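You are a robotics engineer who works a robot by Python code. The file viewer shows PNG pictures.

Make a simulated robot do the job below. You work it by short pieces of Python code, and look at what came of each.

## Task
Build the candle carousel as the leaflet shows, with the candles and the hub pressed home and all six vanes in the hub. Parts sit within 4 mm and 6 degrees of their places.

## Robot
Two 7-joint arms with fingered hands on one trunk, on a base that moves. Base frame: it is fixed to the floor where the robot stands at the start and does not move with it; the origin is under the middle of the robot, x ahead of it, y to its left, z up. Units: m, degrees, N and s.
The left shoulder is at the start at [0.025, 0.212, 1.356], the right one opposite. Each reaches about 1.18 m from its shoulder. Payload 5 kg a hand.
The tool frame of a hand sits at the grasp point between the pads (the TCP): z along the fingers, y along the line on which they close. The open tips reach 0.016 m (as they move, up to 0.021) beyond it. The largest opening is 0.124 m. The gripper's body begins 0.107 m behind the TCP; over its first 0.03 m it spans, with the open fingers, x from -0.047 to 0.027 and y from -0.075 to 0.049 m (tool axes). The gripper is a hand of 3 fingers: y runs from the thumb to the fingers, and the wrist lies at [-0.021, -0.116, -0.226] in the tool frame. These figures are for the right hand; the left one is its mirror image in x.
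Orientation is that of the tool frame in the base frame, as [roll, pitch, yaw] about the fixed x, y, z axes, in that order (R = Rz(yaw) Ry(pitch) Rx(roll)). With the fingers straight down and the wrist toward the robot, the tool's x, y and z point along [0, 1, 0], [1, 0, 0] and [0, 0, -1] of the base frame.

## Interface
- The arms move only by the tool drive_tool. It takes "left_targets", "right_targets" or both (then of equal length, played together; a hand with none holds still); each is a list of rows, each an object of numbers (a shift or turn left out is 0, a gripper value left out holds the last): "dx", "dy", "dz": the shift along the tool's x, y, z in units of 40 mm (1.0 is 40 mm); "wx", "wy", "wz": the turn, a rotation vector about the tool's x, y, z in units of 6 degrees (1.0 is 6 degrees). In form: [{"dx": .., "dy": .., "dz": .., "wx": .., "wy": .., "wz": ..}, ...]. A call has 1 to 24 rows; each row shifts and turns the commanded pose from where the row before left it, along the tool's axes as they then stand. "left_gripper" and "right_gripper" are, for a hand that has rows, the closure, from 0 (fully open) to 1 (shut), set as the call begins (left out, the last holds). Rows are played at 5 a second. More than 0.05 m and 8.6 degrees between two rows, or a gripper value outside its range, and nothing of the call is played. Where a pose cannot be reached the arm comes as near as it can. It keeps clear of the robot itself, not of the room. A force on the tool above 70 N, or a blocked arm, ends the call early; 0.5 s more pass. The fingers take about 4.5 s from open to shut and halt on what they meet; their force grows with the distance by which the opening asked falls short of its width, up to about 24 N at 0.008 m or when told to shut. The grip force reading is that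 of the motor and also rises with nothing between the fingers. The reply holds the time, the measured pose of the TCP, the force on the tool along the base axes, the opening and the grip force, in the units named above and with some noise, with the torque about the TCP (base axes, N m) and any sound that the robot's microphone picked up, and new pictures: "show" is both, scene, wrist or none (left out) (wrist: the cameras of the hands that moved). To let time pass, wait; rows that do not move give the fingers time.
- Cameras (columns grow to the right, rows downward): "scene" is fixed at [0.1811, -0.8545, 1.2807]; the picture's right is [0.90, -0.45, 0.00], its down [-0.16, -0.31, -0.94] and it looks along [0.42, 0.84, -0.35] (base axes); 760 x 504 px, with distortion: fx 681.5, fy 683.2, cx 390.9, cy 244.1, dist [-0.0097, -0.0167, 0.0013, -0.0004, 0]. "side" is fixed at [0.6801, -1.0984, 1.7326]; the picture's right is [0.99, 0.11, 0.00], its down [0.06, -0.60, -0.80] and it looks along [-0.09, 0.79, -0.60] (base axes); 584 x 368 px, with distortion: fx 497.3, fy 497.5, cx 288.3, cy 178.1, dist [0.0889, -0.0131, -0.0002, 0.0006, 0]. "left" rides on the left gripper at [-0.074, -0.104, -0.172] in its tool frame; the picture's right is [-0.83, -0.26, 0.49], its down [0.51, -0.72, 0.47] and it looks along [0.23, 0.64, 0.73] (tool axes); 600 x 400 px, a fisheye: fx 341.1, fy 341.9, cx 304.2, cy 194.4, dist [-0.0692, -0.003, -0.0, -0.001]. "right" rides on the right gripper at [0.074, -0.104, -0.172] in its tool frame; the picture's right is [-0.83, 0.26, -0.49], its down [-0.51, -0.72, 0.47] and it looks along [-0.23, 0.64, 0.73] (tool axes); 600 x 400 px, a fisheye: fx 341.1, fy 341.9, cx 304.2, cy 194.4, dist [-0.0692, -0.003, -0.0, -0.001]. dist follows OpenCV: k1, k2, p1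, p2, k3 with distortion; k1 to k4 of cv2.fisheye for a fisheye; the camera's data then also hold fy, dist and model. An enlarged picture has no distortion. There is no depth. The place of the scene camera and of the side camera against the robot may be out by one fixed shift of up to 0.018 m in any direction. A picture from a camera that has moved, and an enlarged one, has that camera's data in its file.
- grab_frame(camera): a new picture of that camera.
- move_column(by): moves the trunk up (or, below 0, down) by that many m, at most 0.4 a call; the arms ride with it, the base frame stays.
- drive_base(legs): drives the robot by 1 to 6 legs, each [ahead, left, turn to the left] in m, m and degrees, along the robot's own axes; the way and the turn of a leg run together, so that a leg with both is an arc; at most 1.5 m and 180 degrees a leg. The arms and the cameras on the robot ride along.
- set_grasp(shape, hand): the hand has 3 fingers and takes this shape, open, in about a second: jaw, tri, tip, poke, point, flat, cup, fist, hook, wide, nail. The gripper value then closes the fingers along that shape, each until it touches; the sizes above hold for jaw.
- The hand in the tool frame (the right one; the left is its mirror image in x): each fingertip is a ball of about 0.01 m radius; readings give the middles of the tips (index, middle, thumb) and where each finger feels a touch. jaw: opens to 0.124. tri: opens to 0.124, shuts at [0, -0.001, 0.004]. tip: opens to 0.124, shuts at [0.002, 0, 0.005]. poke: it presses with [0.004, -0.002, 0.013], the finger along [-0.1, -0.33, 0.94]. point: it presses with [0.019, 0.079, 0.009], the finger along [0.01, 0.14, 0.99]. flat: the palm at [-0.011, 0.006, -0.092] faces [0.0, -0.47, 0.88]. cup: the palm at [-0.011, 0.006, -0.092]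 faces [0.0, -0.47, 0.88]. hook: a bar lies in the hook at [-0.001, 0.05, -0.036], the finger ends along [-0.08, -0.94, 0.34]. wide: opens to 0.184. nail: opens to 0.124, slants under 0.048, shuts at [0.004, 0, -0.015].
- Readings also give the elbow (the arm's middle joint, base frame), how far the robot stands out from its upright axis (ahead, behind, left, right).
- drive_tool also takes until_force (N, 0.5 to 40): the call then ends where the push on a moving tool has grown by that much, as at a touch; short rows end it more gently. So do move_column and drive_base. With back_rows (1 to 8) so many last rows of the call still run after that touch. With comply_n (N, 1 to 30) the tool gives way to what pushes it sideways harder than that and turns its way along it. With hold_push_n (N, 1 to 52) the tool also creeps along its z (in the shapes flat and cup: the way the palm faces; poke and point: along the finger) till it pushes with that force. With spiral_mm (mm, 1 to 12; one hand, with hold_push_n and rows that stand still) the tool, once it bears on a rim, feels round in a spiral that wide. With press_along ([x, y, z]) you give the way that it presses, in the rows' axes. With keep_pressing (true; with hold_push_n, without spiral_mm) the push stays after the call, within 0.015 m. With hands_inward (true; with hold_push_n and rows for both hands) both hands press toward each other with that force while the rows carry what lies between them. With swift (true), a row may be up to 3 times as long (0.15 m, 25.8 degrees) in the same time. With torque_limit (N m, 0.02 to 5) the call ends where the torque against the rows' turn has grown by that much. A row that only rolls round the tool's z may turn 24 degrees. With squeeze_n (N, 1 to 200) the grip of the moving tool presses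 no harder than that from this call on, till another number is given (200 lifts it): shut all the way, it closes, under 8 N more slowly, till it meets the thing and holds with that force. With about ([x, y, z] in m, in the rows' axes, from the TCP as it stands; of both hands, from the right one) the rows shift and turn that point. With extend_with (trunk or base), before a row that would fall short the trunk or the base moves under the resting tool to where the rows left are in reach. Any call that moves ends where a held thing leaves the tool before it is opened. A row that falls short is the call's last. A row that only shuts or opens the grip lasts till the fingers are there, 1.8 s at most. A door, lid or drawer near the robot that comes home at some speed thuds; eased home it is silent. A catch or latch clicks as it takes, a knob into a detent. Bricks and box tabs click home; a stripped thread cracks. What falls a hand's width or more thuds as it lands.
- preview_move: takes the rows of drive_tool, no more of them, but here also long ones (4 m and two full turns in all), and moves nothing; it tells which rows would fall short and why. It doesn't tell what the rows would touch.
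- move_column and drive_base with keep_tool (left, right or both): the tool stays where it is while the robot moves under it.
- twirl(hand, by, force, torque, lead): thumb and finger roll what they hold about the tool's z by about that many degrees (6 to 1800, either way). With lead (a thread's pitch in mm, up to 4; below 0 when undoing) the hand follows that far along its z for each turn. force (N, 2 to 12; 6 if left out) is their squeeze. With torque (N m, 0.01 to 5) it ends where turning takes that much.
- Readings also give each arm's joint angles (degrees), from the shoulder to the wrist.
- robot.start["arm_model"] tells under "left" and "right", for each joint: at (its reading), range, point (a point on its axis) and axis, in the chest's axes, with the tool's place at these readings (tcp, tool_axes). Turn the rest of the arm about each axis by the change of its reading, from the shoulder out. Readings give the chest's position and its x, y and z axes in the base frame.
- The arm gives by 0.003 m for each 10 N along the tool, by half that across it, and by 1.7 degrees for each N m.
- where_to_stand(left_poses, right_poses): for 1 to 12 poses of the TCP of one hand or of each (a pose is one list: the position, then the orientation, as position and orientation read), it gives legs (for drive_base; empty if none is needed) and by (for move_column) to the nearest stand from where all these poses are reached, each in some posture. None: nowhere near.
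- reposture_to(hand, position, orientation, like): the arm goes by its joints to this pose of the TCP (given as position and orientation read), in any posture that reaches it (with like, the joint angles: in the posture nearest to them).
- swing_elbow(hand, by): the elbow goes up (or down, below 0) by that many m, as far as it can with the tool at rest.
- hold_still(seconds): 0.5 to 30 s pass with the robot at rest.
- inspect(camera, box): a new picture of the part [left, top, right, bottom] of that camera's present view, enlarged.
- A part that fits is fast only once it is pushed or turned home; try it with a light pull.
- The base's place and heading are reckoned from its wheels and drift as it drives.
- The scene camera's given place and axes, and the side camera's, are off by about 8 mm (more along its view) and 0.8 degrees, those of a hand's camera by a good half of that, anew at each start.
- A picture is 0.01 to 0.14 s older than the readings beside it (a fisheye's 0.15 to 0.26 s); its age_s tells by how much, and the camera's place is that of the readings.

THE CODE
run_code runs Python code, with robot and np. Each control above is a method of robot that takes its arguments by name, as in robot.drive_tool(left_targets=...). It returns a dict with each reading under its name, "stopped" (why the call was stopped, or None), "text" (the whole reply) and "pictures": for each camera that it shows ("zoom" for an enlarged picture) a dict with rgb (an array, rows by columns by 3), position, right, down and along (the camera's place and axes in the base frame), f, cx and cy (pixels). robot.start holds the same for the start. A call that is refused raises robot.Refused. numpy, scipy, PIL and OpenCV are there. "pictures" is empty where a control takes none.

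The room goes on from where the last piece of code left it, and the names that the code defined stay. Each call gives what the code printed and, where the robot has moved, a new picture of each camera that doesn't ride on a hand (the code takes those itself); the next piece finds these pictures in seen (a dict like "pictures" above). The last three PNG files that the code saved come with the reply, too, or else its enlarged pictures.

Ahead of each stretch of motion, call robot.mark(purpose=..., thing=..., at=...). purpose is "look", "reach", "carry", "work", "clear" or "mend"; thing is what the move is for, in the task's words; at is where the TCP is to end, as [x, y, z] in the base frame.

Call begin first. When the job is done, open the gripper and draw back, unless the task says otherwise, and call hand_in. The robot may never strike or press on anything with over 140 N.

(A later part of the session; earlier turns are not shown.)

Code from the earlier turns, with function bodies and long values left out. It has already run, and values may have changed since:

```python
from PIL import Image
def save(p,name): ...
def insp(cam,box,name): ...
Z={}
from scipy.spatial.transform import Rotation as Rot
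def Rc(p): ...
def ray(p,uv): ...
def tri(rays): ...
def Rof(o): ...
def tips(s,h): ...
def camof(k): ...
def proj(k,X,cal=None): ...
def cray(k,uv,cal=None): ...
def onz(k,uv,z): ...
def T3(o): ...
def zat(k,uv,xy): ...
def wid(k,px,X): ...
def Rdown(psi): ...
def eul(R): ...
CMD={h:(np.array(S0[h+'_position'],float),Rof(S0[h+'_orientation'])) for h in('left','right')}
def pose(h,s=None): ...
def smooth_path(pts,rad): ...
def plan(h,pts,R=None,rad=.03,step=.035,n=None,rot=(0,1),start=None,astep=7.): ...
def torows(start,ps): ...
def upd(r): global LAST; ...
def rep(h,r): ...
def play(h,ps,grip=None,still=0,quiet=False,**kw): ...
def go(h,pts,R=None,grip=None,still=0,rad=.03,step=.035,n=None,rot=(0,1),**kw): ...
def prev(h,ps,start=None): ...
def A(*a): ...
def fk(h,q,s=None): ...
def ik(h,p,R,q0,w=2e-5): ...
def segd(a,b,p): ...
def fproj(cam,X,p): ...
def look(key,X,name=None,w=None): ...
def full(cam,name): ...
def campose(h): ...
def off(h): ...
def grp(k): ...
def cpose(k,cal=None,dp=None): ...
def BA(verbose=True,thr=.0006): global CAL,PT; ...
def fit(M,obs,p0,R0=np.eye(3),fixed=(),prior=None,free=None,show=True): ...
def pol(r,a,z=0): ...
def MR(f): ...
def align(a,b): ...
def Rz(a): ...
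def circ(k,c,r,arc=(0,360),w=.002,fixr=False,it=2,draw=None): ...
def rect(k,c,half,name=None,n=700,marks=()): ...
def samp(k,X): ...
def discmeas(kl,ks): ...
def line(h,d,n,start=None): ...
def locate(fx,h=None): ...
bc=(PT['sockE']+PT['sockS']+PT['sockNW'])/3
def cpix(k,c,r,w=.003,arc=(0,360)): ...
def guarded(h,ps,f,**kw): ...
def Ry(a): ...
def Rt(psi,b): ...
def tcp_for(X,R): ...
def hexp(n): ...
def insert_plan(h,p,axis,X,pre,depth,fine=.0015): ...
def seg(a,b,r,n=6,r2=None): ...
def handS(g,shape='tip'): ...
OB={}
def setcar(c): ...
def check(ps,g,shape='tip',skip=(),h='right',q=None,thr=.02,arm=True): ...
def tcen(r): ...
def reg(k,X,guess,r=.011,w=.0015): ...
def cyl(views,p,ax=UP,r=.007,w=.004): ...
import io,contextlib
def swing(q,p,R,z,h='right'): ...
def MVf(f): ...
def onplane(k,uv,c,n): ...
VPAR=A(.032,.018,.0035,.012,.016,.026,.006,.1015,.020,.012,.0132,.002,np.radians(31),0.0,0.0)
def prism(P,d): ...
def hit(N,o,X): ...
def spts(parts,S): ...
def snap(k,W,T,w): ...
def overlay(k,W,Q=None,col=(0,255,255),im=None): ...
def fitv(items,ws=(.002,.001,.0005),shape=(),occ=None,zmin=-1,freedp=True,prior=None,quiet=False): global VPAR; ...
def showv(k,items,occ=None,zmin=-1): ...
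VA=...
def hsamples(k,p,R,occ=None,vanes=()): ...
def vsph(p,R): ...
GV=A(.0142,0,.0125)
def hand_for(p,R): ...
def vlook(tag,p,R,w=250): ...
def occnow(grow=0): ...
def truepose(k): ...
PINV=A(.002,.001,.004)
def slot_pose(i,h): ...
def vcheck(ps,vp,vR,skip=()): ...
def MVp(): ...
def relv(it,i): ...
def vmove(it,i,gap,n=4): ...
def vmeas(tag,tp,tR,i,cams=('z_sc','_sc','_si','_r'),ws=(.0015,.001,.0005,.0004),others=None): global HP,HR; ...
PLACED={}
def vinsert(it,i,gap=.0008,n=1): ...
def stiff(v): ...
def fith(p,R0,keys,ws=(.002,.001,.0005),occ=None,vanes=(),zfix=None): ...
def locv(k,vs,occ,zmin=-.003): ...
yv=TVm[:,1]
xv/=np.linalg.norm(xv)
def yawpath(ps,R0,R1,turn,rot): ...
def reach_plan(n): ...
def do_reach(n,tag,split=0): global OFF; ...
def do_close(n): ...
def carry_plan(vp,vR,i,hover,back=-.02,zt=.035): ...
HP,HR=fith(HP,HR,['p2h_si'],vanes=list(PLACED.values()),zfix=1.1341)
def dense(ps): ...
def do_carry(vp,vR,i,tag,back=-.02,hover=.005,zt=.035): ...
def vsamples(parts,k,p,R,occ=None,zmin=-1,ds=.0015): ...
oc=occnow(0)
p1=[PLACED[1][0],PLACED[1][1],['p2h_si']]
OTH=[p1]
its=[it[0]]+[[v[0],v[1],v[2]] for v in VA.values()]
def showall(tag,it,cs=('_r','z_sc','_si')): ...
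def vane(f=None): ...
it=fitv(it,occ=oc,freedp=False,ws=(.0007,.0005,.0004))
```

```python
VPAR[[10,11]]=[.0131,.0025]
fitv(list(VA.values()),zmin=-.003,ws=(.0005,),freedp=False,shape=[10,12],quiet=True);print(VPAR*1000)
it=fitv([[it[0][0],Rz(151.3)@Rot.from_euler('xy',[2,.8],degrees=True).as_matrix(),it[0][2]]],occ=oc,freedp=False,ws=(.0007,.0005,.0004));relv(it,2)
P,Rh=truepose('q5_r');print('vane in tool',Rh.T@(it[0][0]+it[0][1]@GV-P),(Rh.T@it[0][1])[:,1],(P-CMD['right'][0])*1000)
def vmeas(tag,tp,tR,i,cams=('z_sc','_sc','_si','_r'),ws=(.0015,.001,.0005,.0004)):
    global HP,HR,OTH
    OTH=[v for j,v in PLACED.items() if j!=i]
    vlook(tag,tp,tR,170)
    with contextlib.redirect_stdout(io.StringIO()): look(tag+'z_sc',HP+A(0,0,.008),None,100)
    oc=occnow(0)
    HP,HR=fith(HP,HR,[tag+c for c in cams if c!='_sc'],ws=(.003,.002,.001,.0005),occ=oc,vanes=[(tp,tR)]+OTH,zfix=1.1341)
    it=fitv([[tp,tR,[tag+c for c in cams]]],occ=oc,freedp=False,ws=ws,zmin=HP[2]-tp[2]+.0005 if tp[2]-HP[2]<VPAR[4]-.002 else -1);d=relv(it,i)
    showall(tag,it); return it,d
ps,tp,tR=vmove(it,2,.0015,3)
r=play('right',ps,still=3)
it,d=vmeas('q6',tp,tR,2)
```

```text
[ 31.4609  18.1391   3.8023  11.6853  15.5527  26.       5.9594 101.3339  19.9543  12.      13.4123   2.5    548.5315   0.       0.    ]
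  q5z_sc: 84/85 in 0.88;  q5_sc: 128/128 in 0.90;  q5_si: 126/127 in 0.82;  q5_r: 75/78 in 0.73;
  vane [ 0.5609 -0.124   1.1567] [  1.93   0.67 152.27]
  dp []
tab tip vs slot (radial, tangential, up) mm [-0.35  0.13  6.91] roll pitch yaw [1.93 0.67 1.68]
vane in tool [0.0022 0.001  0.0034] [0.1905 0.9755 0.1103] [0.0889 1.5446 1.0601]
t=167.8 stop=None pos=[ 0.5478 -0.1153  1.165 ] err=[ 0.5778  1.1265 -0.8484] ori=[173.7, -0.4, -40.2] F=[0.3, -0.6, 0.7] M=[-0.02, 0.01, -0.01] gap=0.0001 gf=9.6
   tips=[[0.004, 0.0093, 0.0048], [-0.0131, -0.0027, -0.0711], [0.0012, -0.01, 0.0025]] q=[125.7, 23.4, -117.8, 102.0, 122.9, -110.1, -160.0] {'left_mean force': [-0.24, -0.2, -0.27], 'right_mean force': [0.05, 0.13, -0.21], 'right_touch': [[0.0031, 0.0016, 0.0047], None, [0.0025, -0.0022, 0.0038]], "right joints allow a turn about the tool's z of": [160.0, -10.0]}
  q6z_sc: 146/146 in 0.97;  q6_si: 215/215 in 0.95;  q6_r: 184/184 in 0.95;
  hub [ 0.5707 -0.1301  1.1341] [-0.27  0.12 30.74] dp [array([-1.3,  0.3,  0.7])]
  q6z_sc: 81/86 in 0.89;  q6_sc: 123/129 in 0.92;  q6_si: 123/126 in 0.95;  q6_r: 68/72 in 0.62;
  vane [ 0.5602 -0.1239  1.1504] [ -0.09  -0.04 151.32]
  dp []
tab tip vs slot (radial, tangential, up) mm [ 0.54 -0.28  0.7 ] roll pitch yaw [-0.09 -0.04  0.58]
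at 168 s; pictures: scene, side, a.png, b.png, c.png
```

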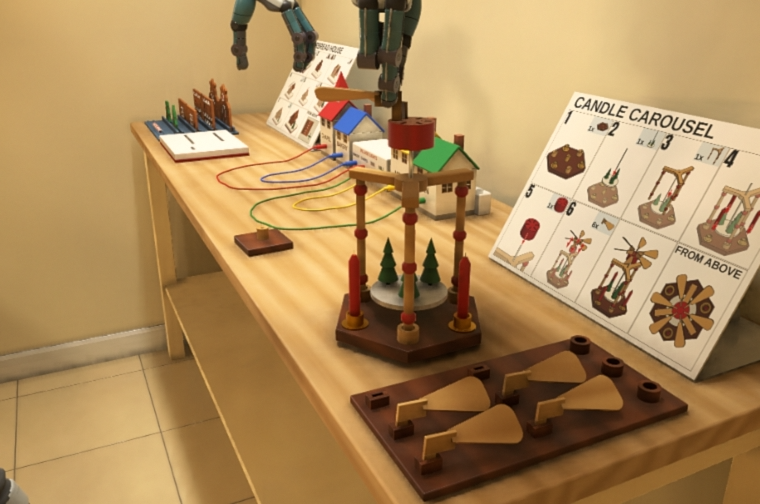

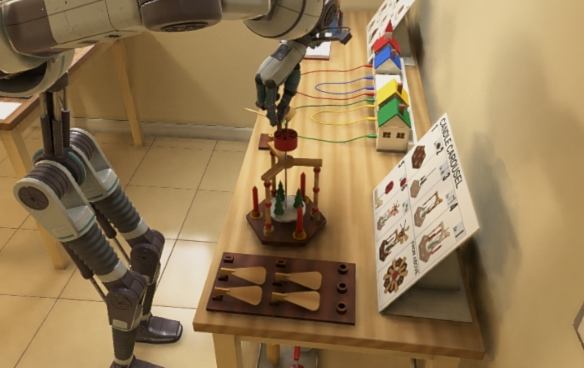

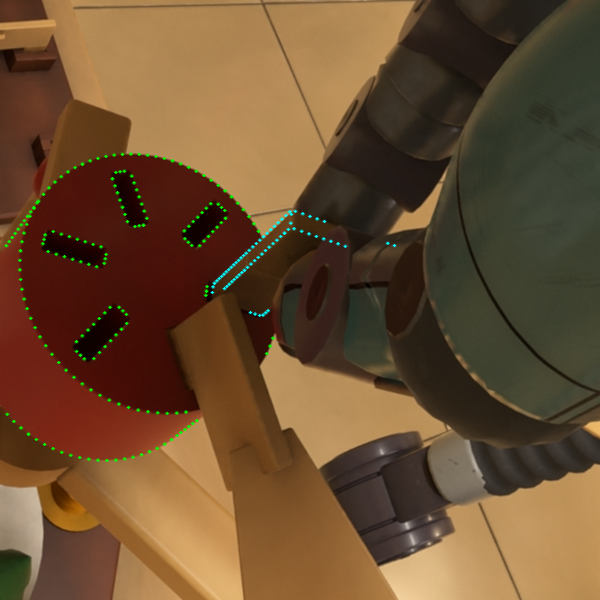

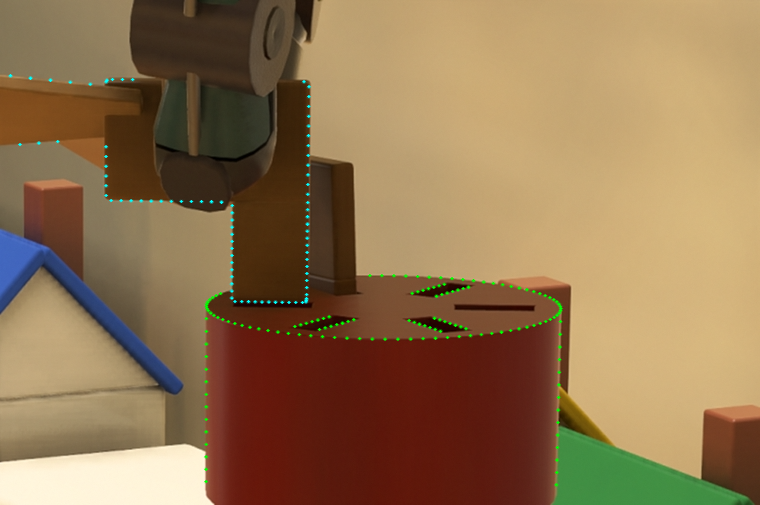

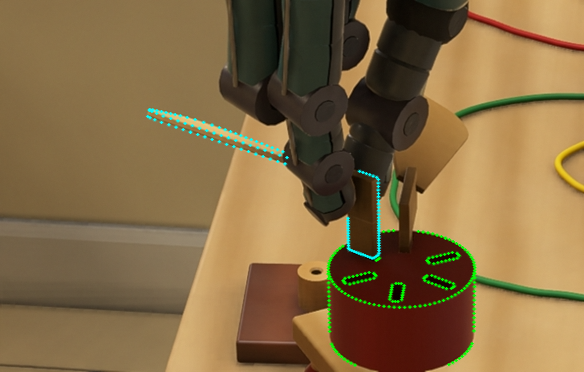

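```python
def vinsert(it,i,gap=.0008,n=2):
    ps,tp,tR=vmove(it,i,gap,n); z0=ps[-1][0][2]
    ps+=line('right',A(0,0,-.003),3,ps[-1]);ps+=line('right',A(0,0,-.0095),4,ps[-1]);ps+=line('right',A(0,0,-(gap+.0042)),4,ps[-1])
    r=guarded('right',ps,2.5); return tp+A(0,0,CMD['right'][0][2]-z0),tR
tp,tR=vinsert(it,2,.0007)
it,d=vmeas('q7',tp,tR,2,ws=(.0025,.0015,.001,.0005))
```

```text
t=170.8 stop=stopped in row 12 (right hand): the force on the tool changed by as much as was asked; the commanded pose now lies on the row's line, as far along as the tool got pos=[ 0.5479 -0.1154  1.1503] err=[0.2896 1.4059 1.8572] ori=[173.7, -0.4, -40.6] F=[1.0, 0.5, -0.7] M=[-0.01, 0.03, -0.02] gap=0.0001 gf=10.1
   tips=[[0.004, 0.0093, 0.0048], [-0.0131, -0.0027, -0.0711], [0.0012, -0.01, 0.0025]] q=[124.7, 23.2, -118.5, 101.8, 122.2, -109.0, -159.7] {'right_touch': [[0.0026, 0.0019, 0.0051], None, [0.0022, -0.0027, 0.0048]], "right joints allow a turn about the tool's z of": [160.0, -20.0], 'stopped in row 12 (right hand)': "the force on the tool changed by as much as was asked; the commanded pose now lies on the row's line, as far along as the tool got"}
travel z mm -14.7 cmd [ 0.5476 -0.1168  1.1511]
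  q7z_sc: 140/140 in 0.97;  q7_si: 234/234 in 0.95;  q7_r: 204/204 in 0.87;
  hub [ 0.5711 -0.1303  1.1341] [-0.19  0.14 30.57] dp [array([-1.4,  0.9, -0. ])]
  q7z_sc: 47/51 in 0.77;  q7_sc: 90/93 in 0.83;  q7_si: 82/85 in 0.99;  q7_r: 35/38 in 0.77;
  vane [ 0.5606 -0.1246  1.1365] [  0.03   0.09 150.42]
  dp []
tab tip vs slot (radial, tangential, up) mm [  0.25   0.25 -13.17] roll pitch yaw [ 0.03  0.09 -0.16]
at 171 s; pictures: scene, side, a.png, b.png, c.png
```

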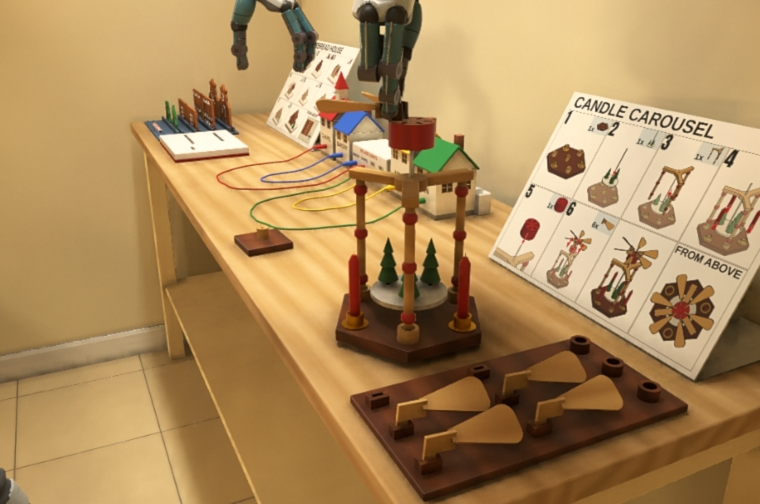

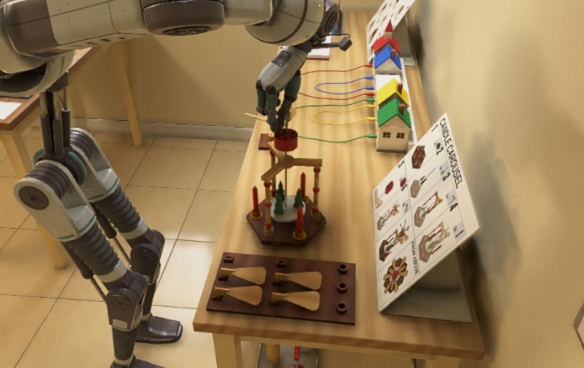

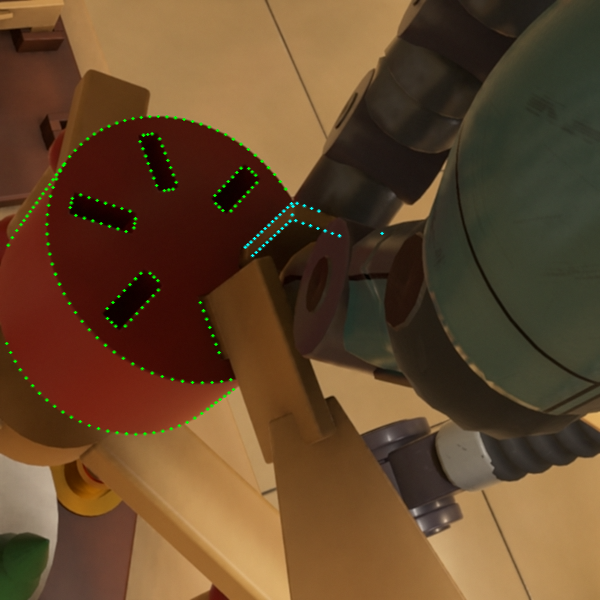

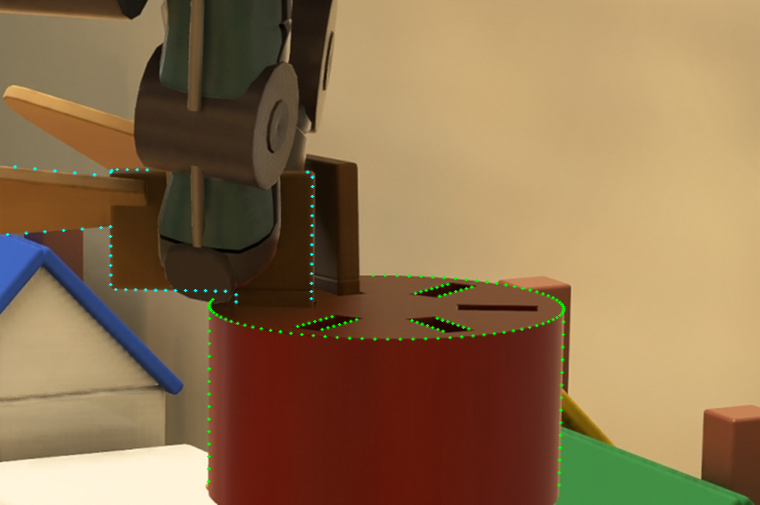

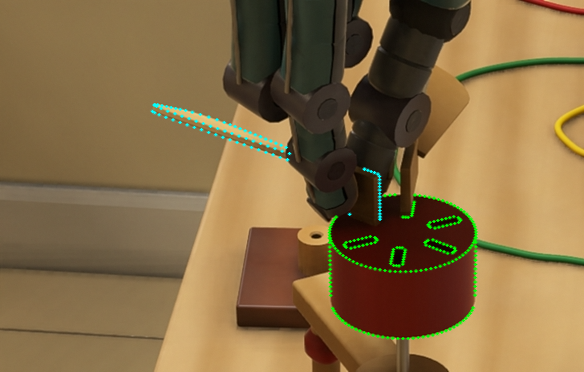

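```python
def do_release(it,i,tag):
    robot.mark(purpose='clear',thing='vane',at=(CMD['right'][0]+A(0,0,.05)).tolist())
    r=play('right',[],grip=.92,still=3)
    it,d=vmeas(tag,it[0][0],it[0][1]@Ry(2.7),i,ws=(.0025,.0015,.001,.0005))
    PLACED[i]=it[0];OB['p%d'%i]=vsph(*it[0][:2]); assert d[2]<-.0125
do_release(it,2,'q8')
yv=A(.175,.976,.125);yv/=np.linalg.norm(yv);xv=np.cross(yv,A(0,0,-1));xv/=np.linalg.norm(xv);TV=np.stack([xv,yv,np.cross(xv,yv)],1)
OFF=A(-.0005,.0007,-.0008)
do_reach('B2','p3',split=4)
look('p3h_si',HP,'c.png');HP,HR=fith(HP,HR,['p3h_si'],vanes=list(PLACED.values()),zfix=1.1341)
```

```text
t=172.3 stop=None pos=[ 0.548  -0.1154  1.1524] err=[0.3896 1.4059 1.2516] ori=[173.7, -0.4, -40.6] F=[-0.2, 0.8, 1.7] M=[0.01, -0.03, 0.01] gap=0.0096 gf=0.1
   tips=[[0.0039, 0.0136, 0.0053], [-0.0131, -0.0027, -0.0711], [0.0014, -0.0161, 0.0039]] q=[124.7, 23.2, -118.5, 101.8, 122.3, -109.0, -159.7] {'left_mean force': [0.09, 0.09, 0.27], 'right_mean force': [-0.27, -0.06, 0.57], 'right_touch': [None, None, [0.0043, -0.0184, 0.0145]], "right joints allow a turn about the tool's z of": [160.0, -20.0]}
  q8z_sc: 141/141 in 0.90;  q8_si: 235/238 in 0.94;  q8_r: 199/204 in 0.89;
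  hub [ 0.574  -0.1268  1.1341] [-0.48  1.07 30.2 ] dp [array([-2.2,  1.4,  0.1])]
  q8z_sc: 41/48 in 0.51;  q8_sc: 74/90 in 0.51;  q8_si: 81/84 in 0.85;  q8_r: 33/55 in 0.33;
  vane [ 0.5616 -0.1249  1.1384] [  3.49   5.59 147.14]
  dp []
tab tip vs slot (radial, tangential, up) mm [ -1.44   5.23 -11.71] roll pitch yaw [ 3.49  5.59 -3.06]
Traceback (most recent call last):
  File "code96", line 6, in <module>
    do_release(it,2,'q8')
    ~~~~~~~~~~^^^^^^^^^^^
  File "code96", line 5, in do_release
    PLACED[i]=it[0];OB['p%d'%i]=vsph(*it[0][:2]); assert d[2]<-.0125
                                                         ^^^^^^^^^^^
AssertionError
at 172 s; pictures: scene, side, a.png, b.png, c.png
```

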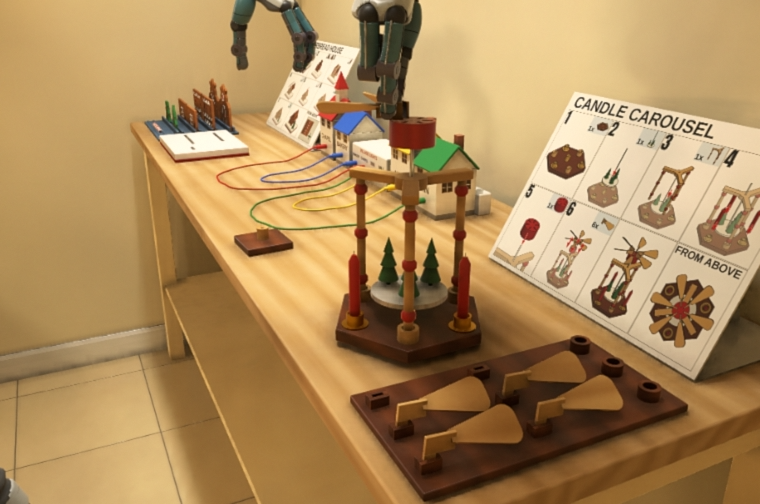

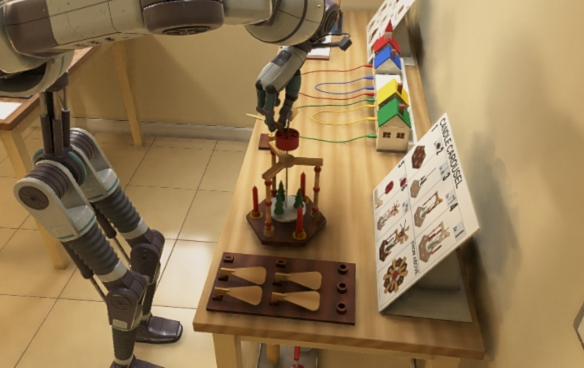

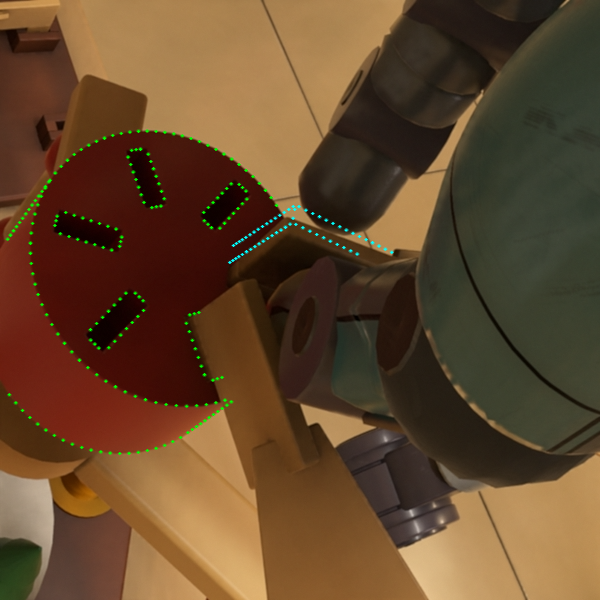

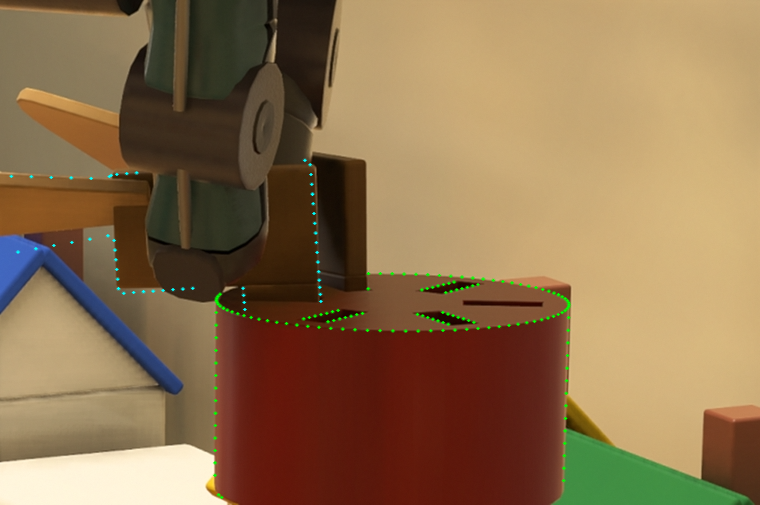

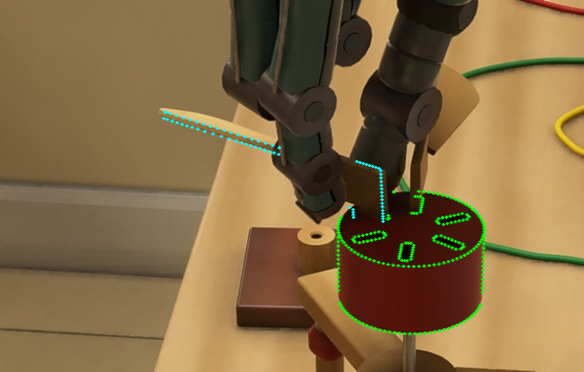

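```python
p,R=CMD['right']
r=play('right',[(p+A(0,0,z),R) for z in(.001,.002,.004,.008,.016,.028,.04,.046)],still=1)
tp,tR=slot_pose(2,.002);HP=A(.5707,-.1302,1.1341);HR=Rz(30.6);tp,tR=slot_pose(2,.002)
it,d=vmeas('q9',tp,tR@Ry(2.7),2,ws=(.0025,.0015,.001,.0005))
look('q9b_sc',bc+A(0,0,.03),'c.png',220)
```

```text
t=174.4 stop=None pos=[ 0.5474 -0.1158  1.197 ] err=[-0.2104  1.0059 -0.1484] ori=[173.7, -0.4, -40.6] F=[-0.1, -0.3, 0.9] M=[0.0, 0.01, -0.04] gap=0.0102 gf=0.0
   tips=[[0.0029, 0.0151, 0.005], [-0.0136, -0.0045, -0.057], [0.0001, -0.0153, 0.0044]] q=[127.4, 23.7, -116.9, 101.4, 124.7, -112.1, -160.2] {"right joints allow a turn about the tool's z of": [170.0, -10.0]}
  q9z_sc: 139/139 in 0.95;  q9_si: 216/225 in 0.97;  q9_r: 70/209 in 0.47;
  hub [ 0.5703 -0.1304  1.1342] [-0.26  0.05 30.15] dp [array([-0. , -0.9,  1.3])]
  q9z_sc: 64/65 in 0.94;  q9_sc: 109/109 in 0.90;  q9_si: 125/130 in 0.98;  q9_r: 32/56 in 0.84;
  vane [ 0.5595 -0.1245  1.137 ] [ -3.09   3.45 150.42]
  dp []
tab tip vs slot (radial, tangential, up) mm [ -0.24  -0.58 -12.99] roll pitch yaw [-3.09  3.45  0.27]
q9b_sc full px [408. 280.] pred [379.9 254.6]
at 174 s; pictures: scene, side, a.png, b.png, c.png
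```

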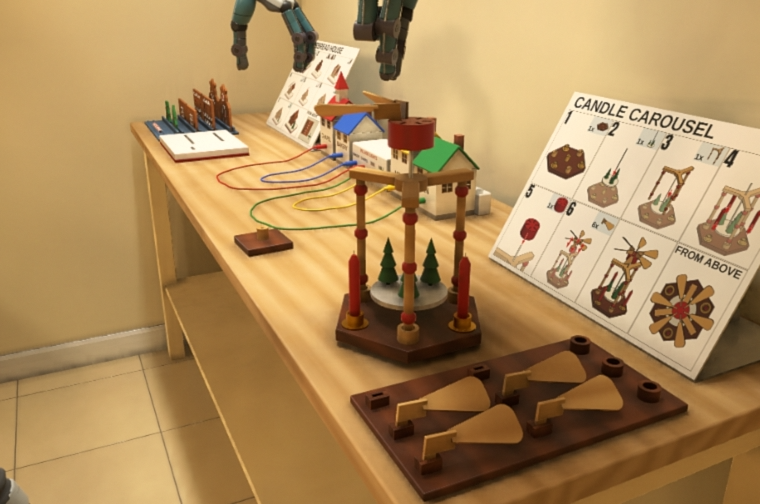

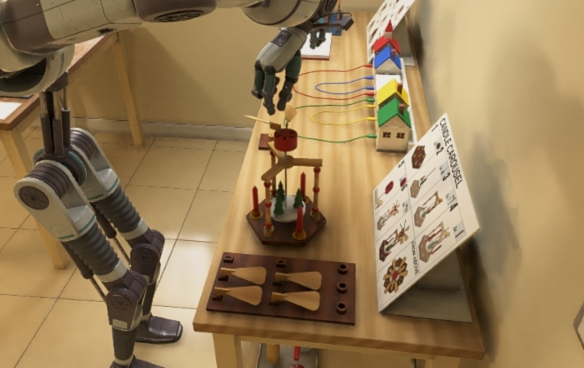

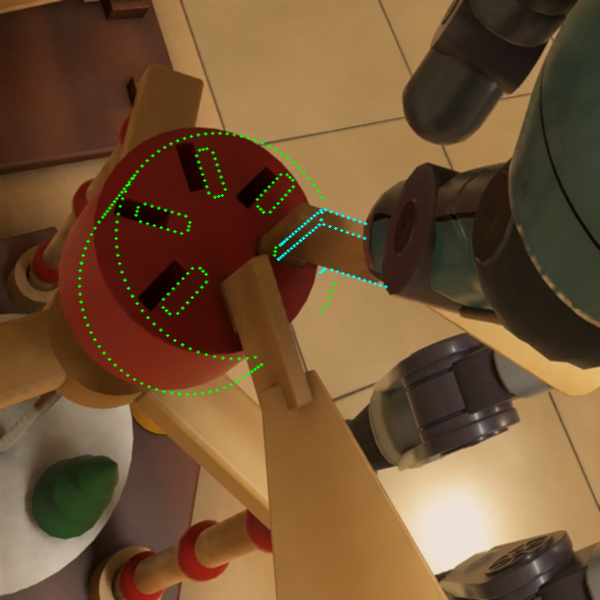

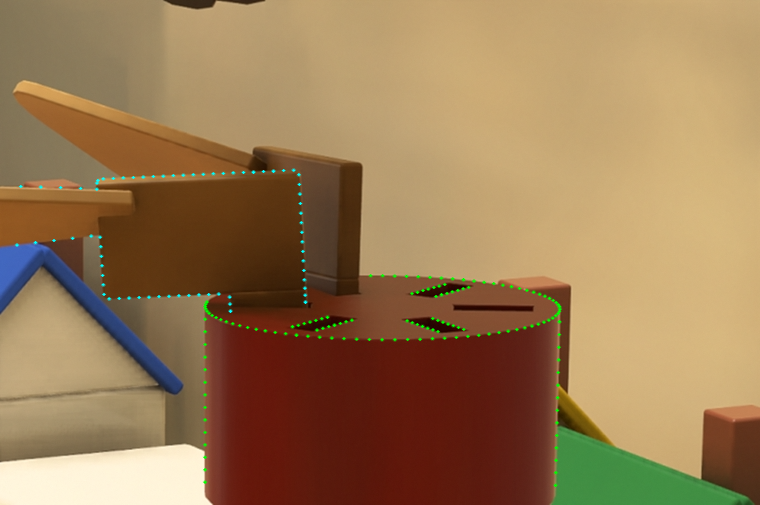

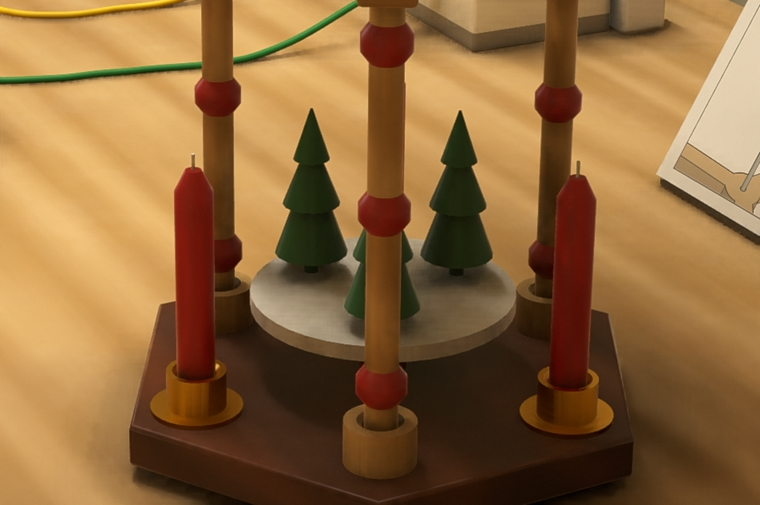

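```python
it=fitv([[it[0][0],it[0][1],['q9z_sc','q9_sc','q9_si']]],occ=occnow(0),freedp=False,ws=(.001,.0005),zmin=-.001);relv(it,2)
PLACED[2]=it[0];OB['p2']=vsph(*it[0][:2])
GV=A(.0142,0,.0143)
yv=A(.175,.976,.125);yv/=np.linalg.norm(yv);xv=np.cross(yv,A(0,0,-1));xv/=np.linalg.norm(xv);TV=np.stack([xv,yv,np.cross(xv,yv)],1)
OFF=A(-.0005,.0007,-.0008)
def reach_plan(n):
    g,Rg=hand_for(*VA[n][:2]); g=g-OFF; p,R=CMD['right']; turn=np.degrees(Rot.from_matrix(Rg@R.T).as_rotvec()[2])
    if p[2]>1.19:
        N=22; ps=plan('right',[A(g[0],min(g[1],-.33),1.2),g+A(0,0,.06),g],Rg,rad=[.07,.025],n=N); return yawpath(ps,R,Rg,turn,(0,1-3/N))
    N=int(max(20,np.ceil(abs(turn)/8.1)+7))
    ps=plan('right',[p+A(0,0,.065),A(g[0],min(g[1],-.33),1.2),g+A(0,0,.06),g],Rg,rad=[.025,.07,.025],n=N)
    return yawpath(ps,R,Rg,turn,(3/N,1-4/N))
OTH=[]
do_reach('B2','p3')
look('p3h_si',HP,'c.png');HP,HR=fith(HP,HR,['p3h_si'],vanes=list(PLACED.values()),zfix=1.1341)
```

```text
q9z_sc: 64/65 in 0.94;  q9_sc: 109/109 in 0.89;  q9_si: 125/130 in 0.99;
  vane [ 0.5594 -0.1247  1.1371] [ -3.14   3.51 150.23]
  dp []
tab tip vs slot (radial, tangential, up) mm [ -0.28  -0.38 -12.93] roll pitch yaw [-3.14  3.51  0.08]
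22 rows; q [ 112.   61. -137.   91.  155.  -44.  -93.] elbow [ 0.2739 -0.6195  1.3797] {('B2', 'hand'): (0.0044, 'index0', 21), ('B3', 'hand'): (0.012, 'thumb1', 21)}
every row is in reach
right fingertips at the last pose, as now bent (base frame): [[0.588, -0.332, 0.902], [0.605, -0.362, 0.959], [0.585, -0.362, 0.899]]
t=179.3 stop=None pos=[ 0.5889 -0.3465  0.9049] err=[ 0.4934  2.3458 -0.4433] ori=[173.2, -6.1, 169.5] F=[0.5, 0.4, 0.4] M=[0.07, 0.02, -0.01] gap=0.0149 gf=0.1
   tips=[[0.0034, 0.0183, 0.004], [-0.0136, -0.0045, -0.057], [0.0012, -0.0201, 0.0044]] q=[98.4, 66.0, -116.0, 91.7, 140.3, -48.5, -82.5] {'left_mean force': [0.43, -0.01, 0.14], 'right_mean force': [0.31, -0.14, 0.42], "right joints allow a turn about the tool's z of": [40.0, -130.0]}
dp [-1.1  1.1  0.3] [ 0.03 -0.02 -0.05] n 235 in 0.89 true-cmd [-1.2  1.   0.6]
correction mm [ 0.7316 -0.2615 -1.359 ]
p3h_si full px [286. 134.] pred [292.3 190.5]
  p3h_si: 226/226 in 0.98;
  hub [ 0.5703 -0.1303  1.1341] [-0.04  0.05 30.09] dp []
at 179 s; pictures: scene, side, a.png, b.png, c.png
```

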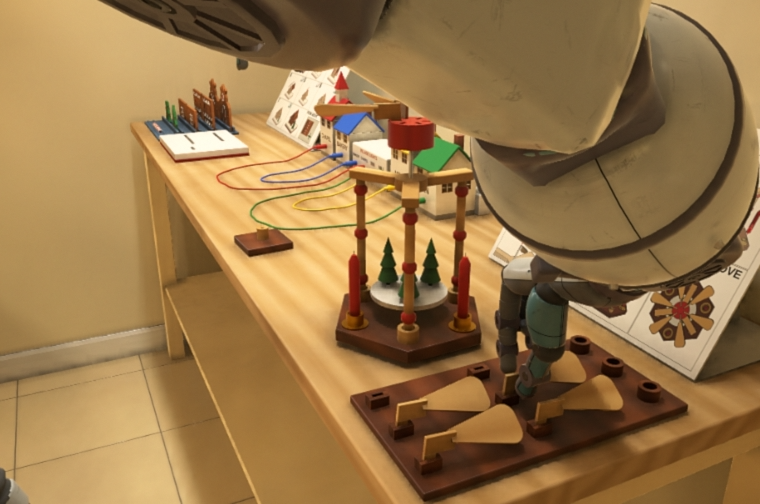

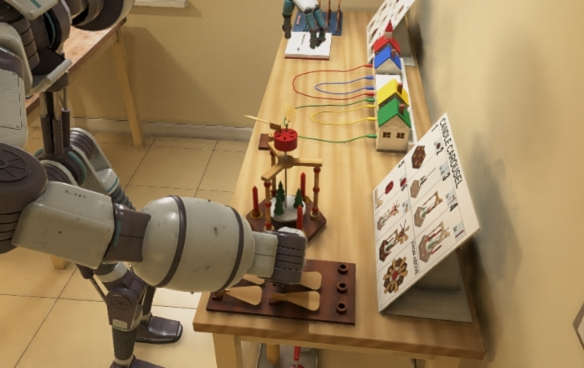

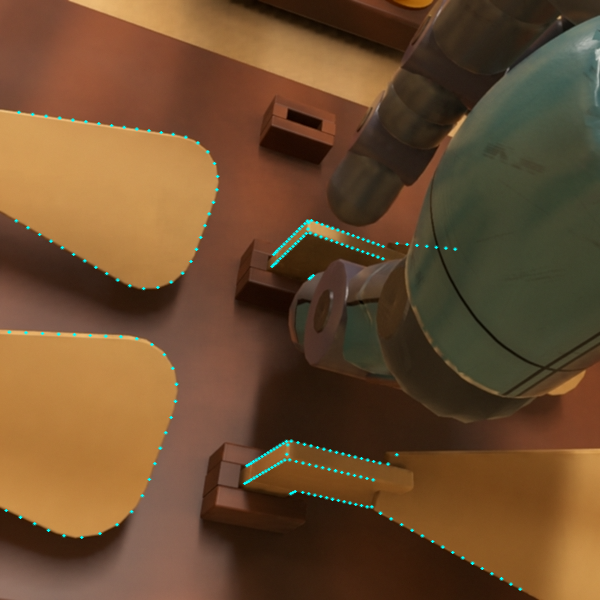

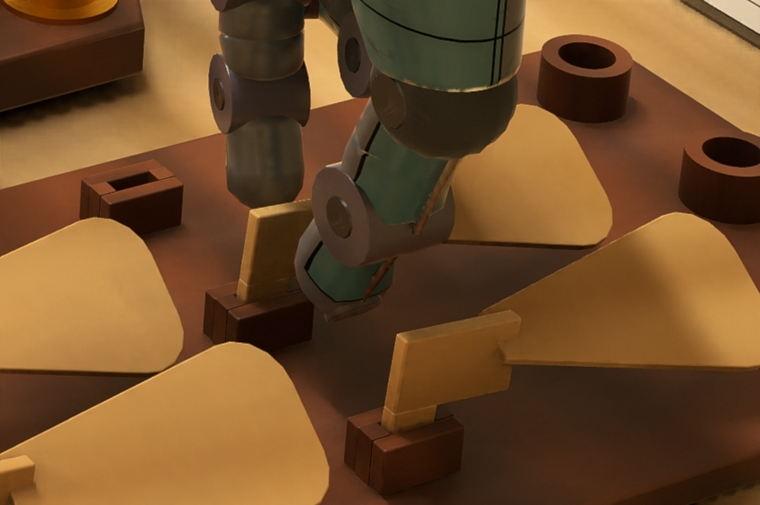

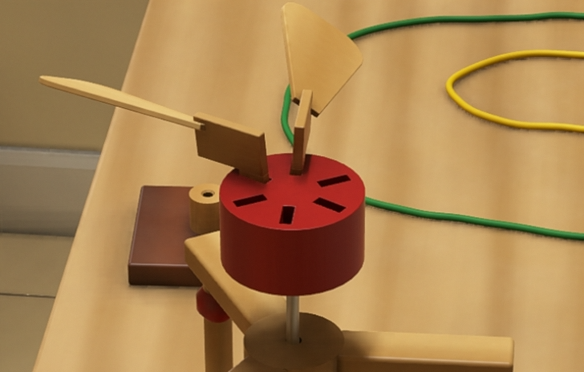

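```python
def do_close(n,gain=.6):
    g,Rg=hand_for(*VA[n][:2]); p=CMD['right'][0]; r=go('right',[p+gain*(g-OFF-p)],n=1,grip=1,still=3,squeeze_n=10)
    if r['right_grip_force']<8: r=play('right',[],grip=1,still=2)
    assert r['right_touch'][0] and r['right_touch'][2]
    OB.pop(n); v=VA.pop(n); tag='g'+n; vlook(tag,*v[:2],220); oc=occnow(0)
    if len(VA)>=1: o=locv(tag+'_r',list(VA.values())+[v],oc); print('pinch on vane mm',v[1].T@(CMD['right'][0]+o+CMD['right'][1]@PINV-v[0])*1000); OFF[:]=o
    return v[:2]
vp,vR=do_close('B2')
OFFH=A(0,.0012,.0003)
it,d=do_carry(vp,vR,0,'q10',back=0,hover=.004)
```

```text
t=181.0 stop=None pos=[ 0.5893 -0.3465  0.9046] err=[0.4544 2.5027 0.0721] ori=[173.2, -6.1, 169.5] F=[-0.4, -0.3, 0.4] M=[0.01, 0.0, 0.0] gap=0.0011 gf=9.9
   tips=[[0.0043, 0.009, 0.0051], [-0.013, -0.0046, -0.0667], [0.0004, -0.0096, 0.0032]] q=[98.4, 66.0, -116.0, 91.7, 140.3, -48.5, -82.6] {'left_mean force': [0.19, -0.06, -0.02], 'right_mean force': [-0.17, -0.35, 0.14], 'right_touch': [[0.0021, 0.0026, 0.0039], None, [0.002, -0.0001, 0.0034]], "right joints allow a turn about the tool's z of": [40.0, -130.0]}
dp [-0.5  2.  -0.9] [ 0.02 -0.03 -0.05] n 215 in 0.85 true-cmd [-0.9  1.5 -0.2]
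pinch on vane mm [14.2468  0.6404 14.1174]
80 rows; q [  98.   66. -116.   92.  140.  -48.  -83.] elbow [ 0.2456 -0.6368  1.3283] {('hub', 'hand'): (0.0208, 'thumb0', 79), ('B3', 'hand'): (0.0174, 'thumb1', 0), ('p1', 'hand'): (0.0115, 'index0', 79)}
vane clearance {'A2': (0.0213, 6), 'B3': (0.0216, 6), 'p1': (0.0122, 71), 'p2': (0.0213, 71), 'hub': (0.0216, 71)}
every row is in reach
right fingertips at the last pose, as now bent (base frame): [[0.588, -0.109, 1.167], [0.613, -0.123, 1.237], [0.598, -0.125, 1.167]]
t=186.0 stop=None pos=[ 0.5956 -0.1148  1.1706] err=[ 0.768   3.8894 -0.6538] ori=[172.6, -1.2, -160.1] F=[0.1, -0.3, 0.5] M=[-0.01, -0.04, 0.0] gap=0.0027 gf=9.8
   tips=[[0.0043, 0.009, 0.0051], [-0.0123, -0.0021, -0.0703], [0.0002, -0.0093, 0.0029]] q=[116.6, 49.0, -107.5, 100.3, 141.2, -65.0, -72.9] {'left_mean force': [0.1, 0.2, 0.1], 'right_mean force': [0.01, 0.01, -0.16], 'right_touch': [[0.0021, 0.0019, 0.004], None, [0.0023, -0.0021, 0.0029]], "right joints allow a turn about the tool's z of": [70.0, -120.0]}
  q10z_sc: 138/138 in 0.95;  q10_si: 202/202 in 0.95;  q10_r: 188/188 in 0.90;
  hub [ 0.5703 -0.1303  1.1341] [-0.19 -0.09 30.  ] dp [array([0. , 1.4, 1.3])]
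  q10z_sc: 116/121 in 0.98;  q10_sc: 131/131 in 0.86;  q10_si: 115/118 in 0.94;  q10_r: 86/91 in 0.86;
  vane [ 0.5793 -0.1234  1.1543] [ 0.16  0.7  31.08]
  dp []
tab tip vs slot (radial, tangential, up) mm [-0.6   1.69  4.57] roll pitch yaw [0.16 0.7  1.08]
at 186 s; pictures: scene, side, a.png, b.png, c.png
```

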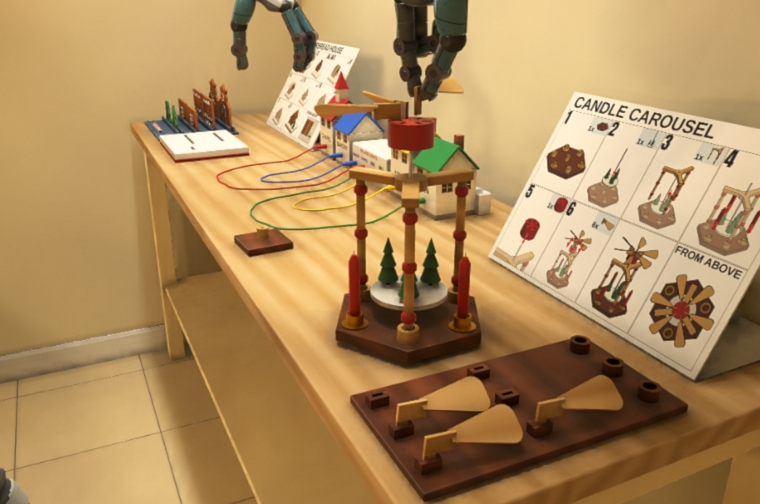

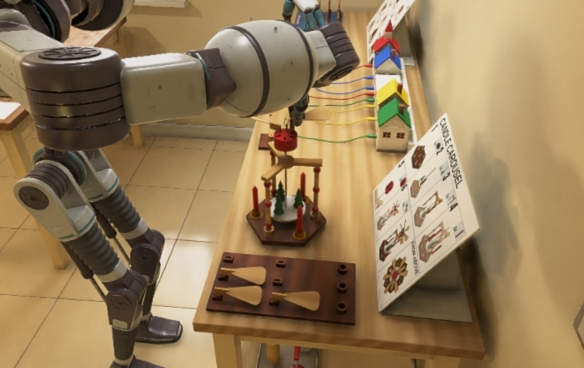

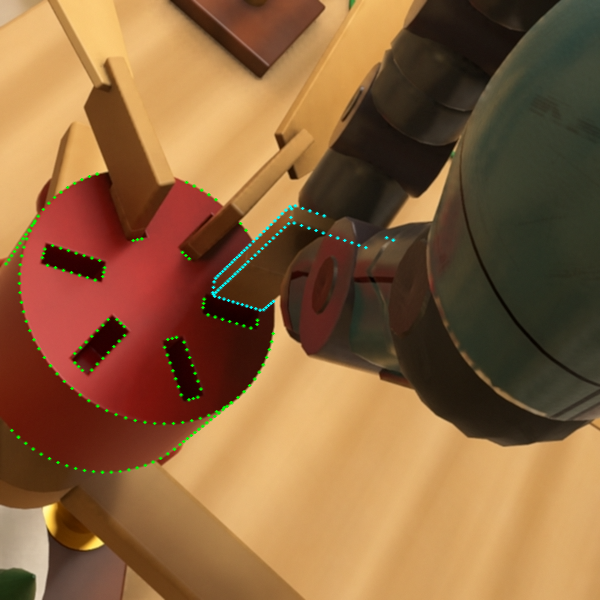

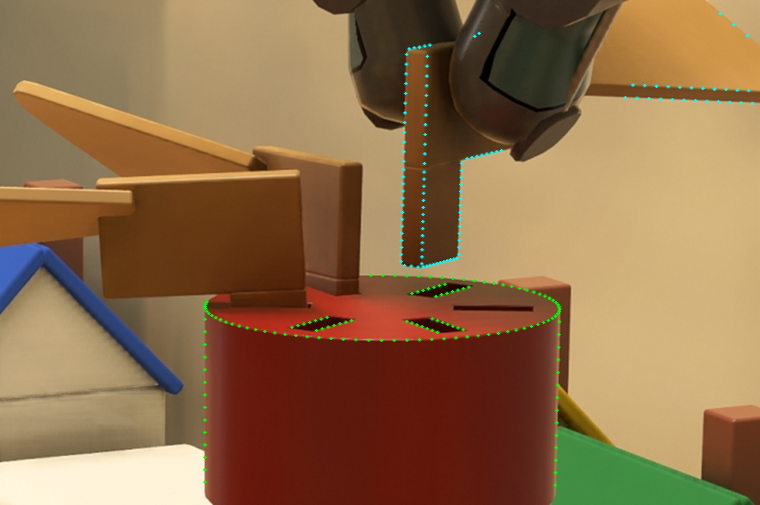

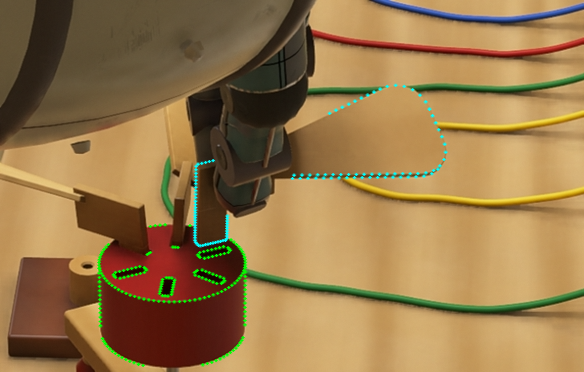

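```python
def do_insert(it,i,tag):
    ps,tp,tR=vmove(it,i,.0018,2)
    r=play('right',ps,still=3)
    it,d=vmeas(tag+'a',tp,tR,i)
    assert np.abs(d[:2]).max()<.0009 and d[2]>.0003
    tp,tR=vinsert(it,i,min(d[2],.0009))
    return vmeas(tag+'b',tp,tR,i,ws=(.0025,.0015,.001,.0005))
it,d=do_insert(it,0,'q11')
```

```text
t=187.1 stop=None pos=[ 0.5962 -0.1181  1.1687] err=[0.3676 2.0711 0.0853] ori=[173.0, -0.4, -160.9] F=[0.8, -0.4, 0.2] M=[0.01, 0.0, 0.0] gap=0.0022 gf=9.7
   tips=[[0.0043, 0.009, 0.0051], [-0.0123, -0.0021, -0.0703], [0.0013, -0.01, 0.0034]] q=[116.6, 49.6, -107.5, 100.8, 140.4, -63.9, -72.7] {'left_mean force': [0.26, -0.49, 0.1], 'right_mean force': [0.25, -0.28, -0.07], 'right_touch': [[0.0032, 0.0018, 0.0041], None, [0.0021, -0.0025, 0.0038]], "right joints allow a turn about the tool's z of": [60.0, -130.0]}
  q11az_sc: 129/129 in 0.95;  q11a_si: 210/210 in 0.95;  q11a_r: 186/186 in 0.91;
  hub [ 0.5703 -0.1303  1.1341] [-0.16 -0.06 30.16] dp [array([-0.9,  0.1,  0.2])]
  q11az_sc: 112/120 in 0.92;  q11a_sc: 132/136 in 0.86;  q11a_si: 113/122 in 0.96;  q11a_r: 88/95 in 0.82;
  vane [ 0.5809 -0.1251  1.1515] [ 0.22  0.07 29.48]
  dp []
tab tip vs slot (radial, tangential, up) mm [ 0.06 -0.78  1.79] roll pitch yaw [ 0.22  0.07 -0.69]
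t=190.3 stop=stopped in row 13 (right hand): the force on the tool changed by as much as was asked; the commanded pose now lies on the row's line, as far along as the tool got pos=[ 0.5953 -0.1174  1.1522] err=[0.0326 1.9154 2.0536] ori=[173.0, -0.4, -160.5] F=[0.7, 0.0, 0.1] M=[0.01, -0.04, -0.04] gap=0.0022 gf=10.2
   tips=[[0.0043, 0.009, 0.0051], [-0.0123, -0.0021, -0.0703], [0.0013, -0.01, 0.0034]] q=[114.9, 49.5, -107.2, 100.8, 139.5, -63.5, -73.5] {'right_touch': [[0.0026, 0.0022, 0.0045], None, [0.0006, -0.0019, 0.0041]], "right joints allow a turn about the tool's z of": [60.0, -130.0], 'stopped in row 13 (right hand)': "the force on the tool changed by as much as was asked; the commanded pose now lies on the row's line, as far along as the tool got"}
travel z mm -16.5 cmd [ 0.5953 -0.1193  1.1521]
  q11bz_sc: 119/119 in 0.97;  q11b_si: 189/189 in 0.95;  q11b_r: 188/188 in 0.92;
  hub [ 0.57   -0.1307  1.1341] [-0.14 -0.11 30.09] dp [array([-3. ,  1.7,  0.9])]
  q11bz_sc: 62/63 in 0.90;  q11b_sc: 74/75 in 0.96;  q11b_si: 75/76 in 0.97;  q11b_r: 37/40 in 0.65;
  vane [ 0.5802 -0.1247  1.1359] [ 0.07  0.21 29.85]
  dp []
tab tip vs slot (radial, tangential, up) mm [  0.08   0.05 -13.76] roll pitch yaw [ 0.07  0.21 -0.24]
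at 190 s; pictures: scene, side, a.png, b.png, c.png
```

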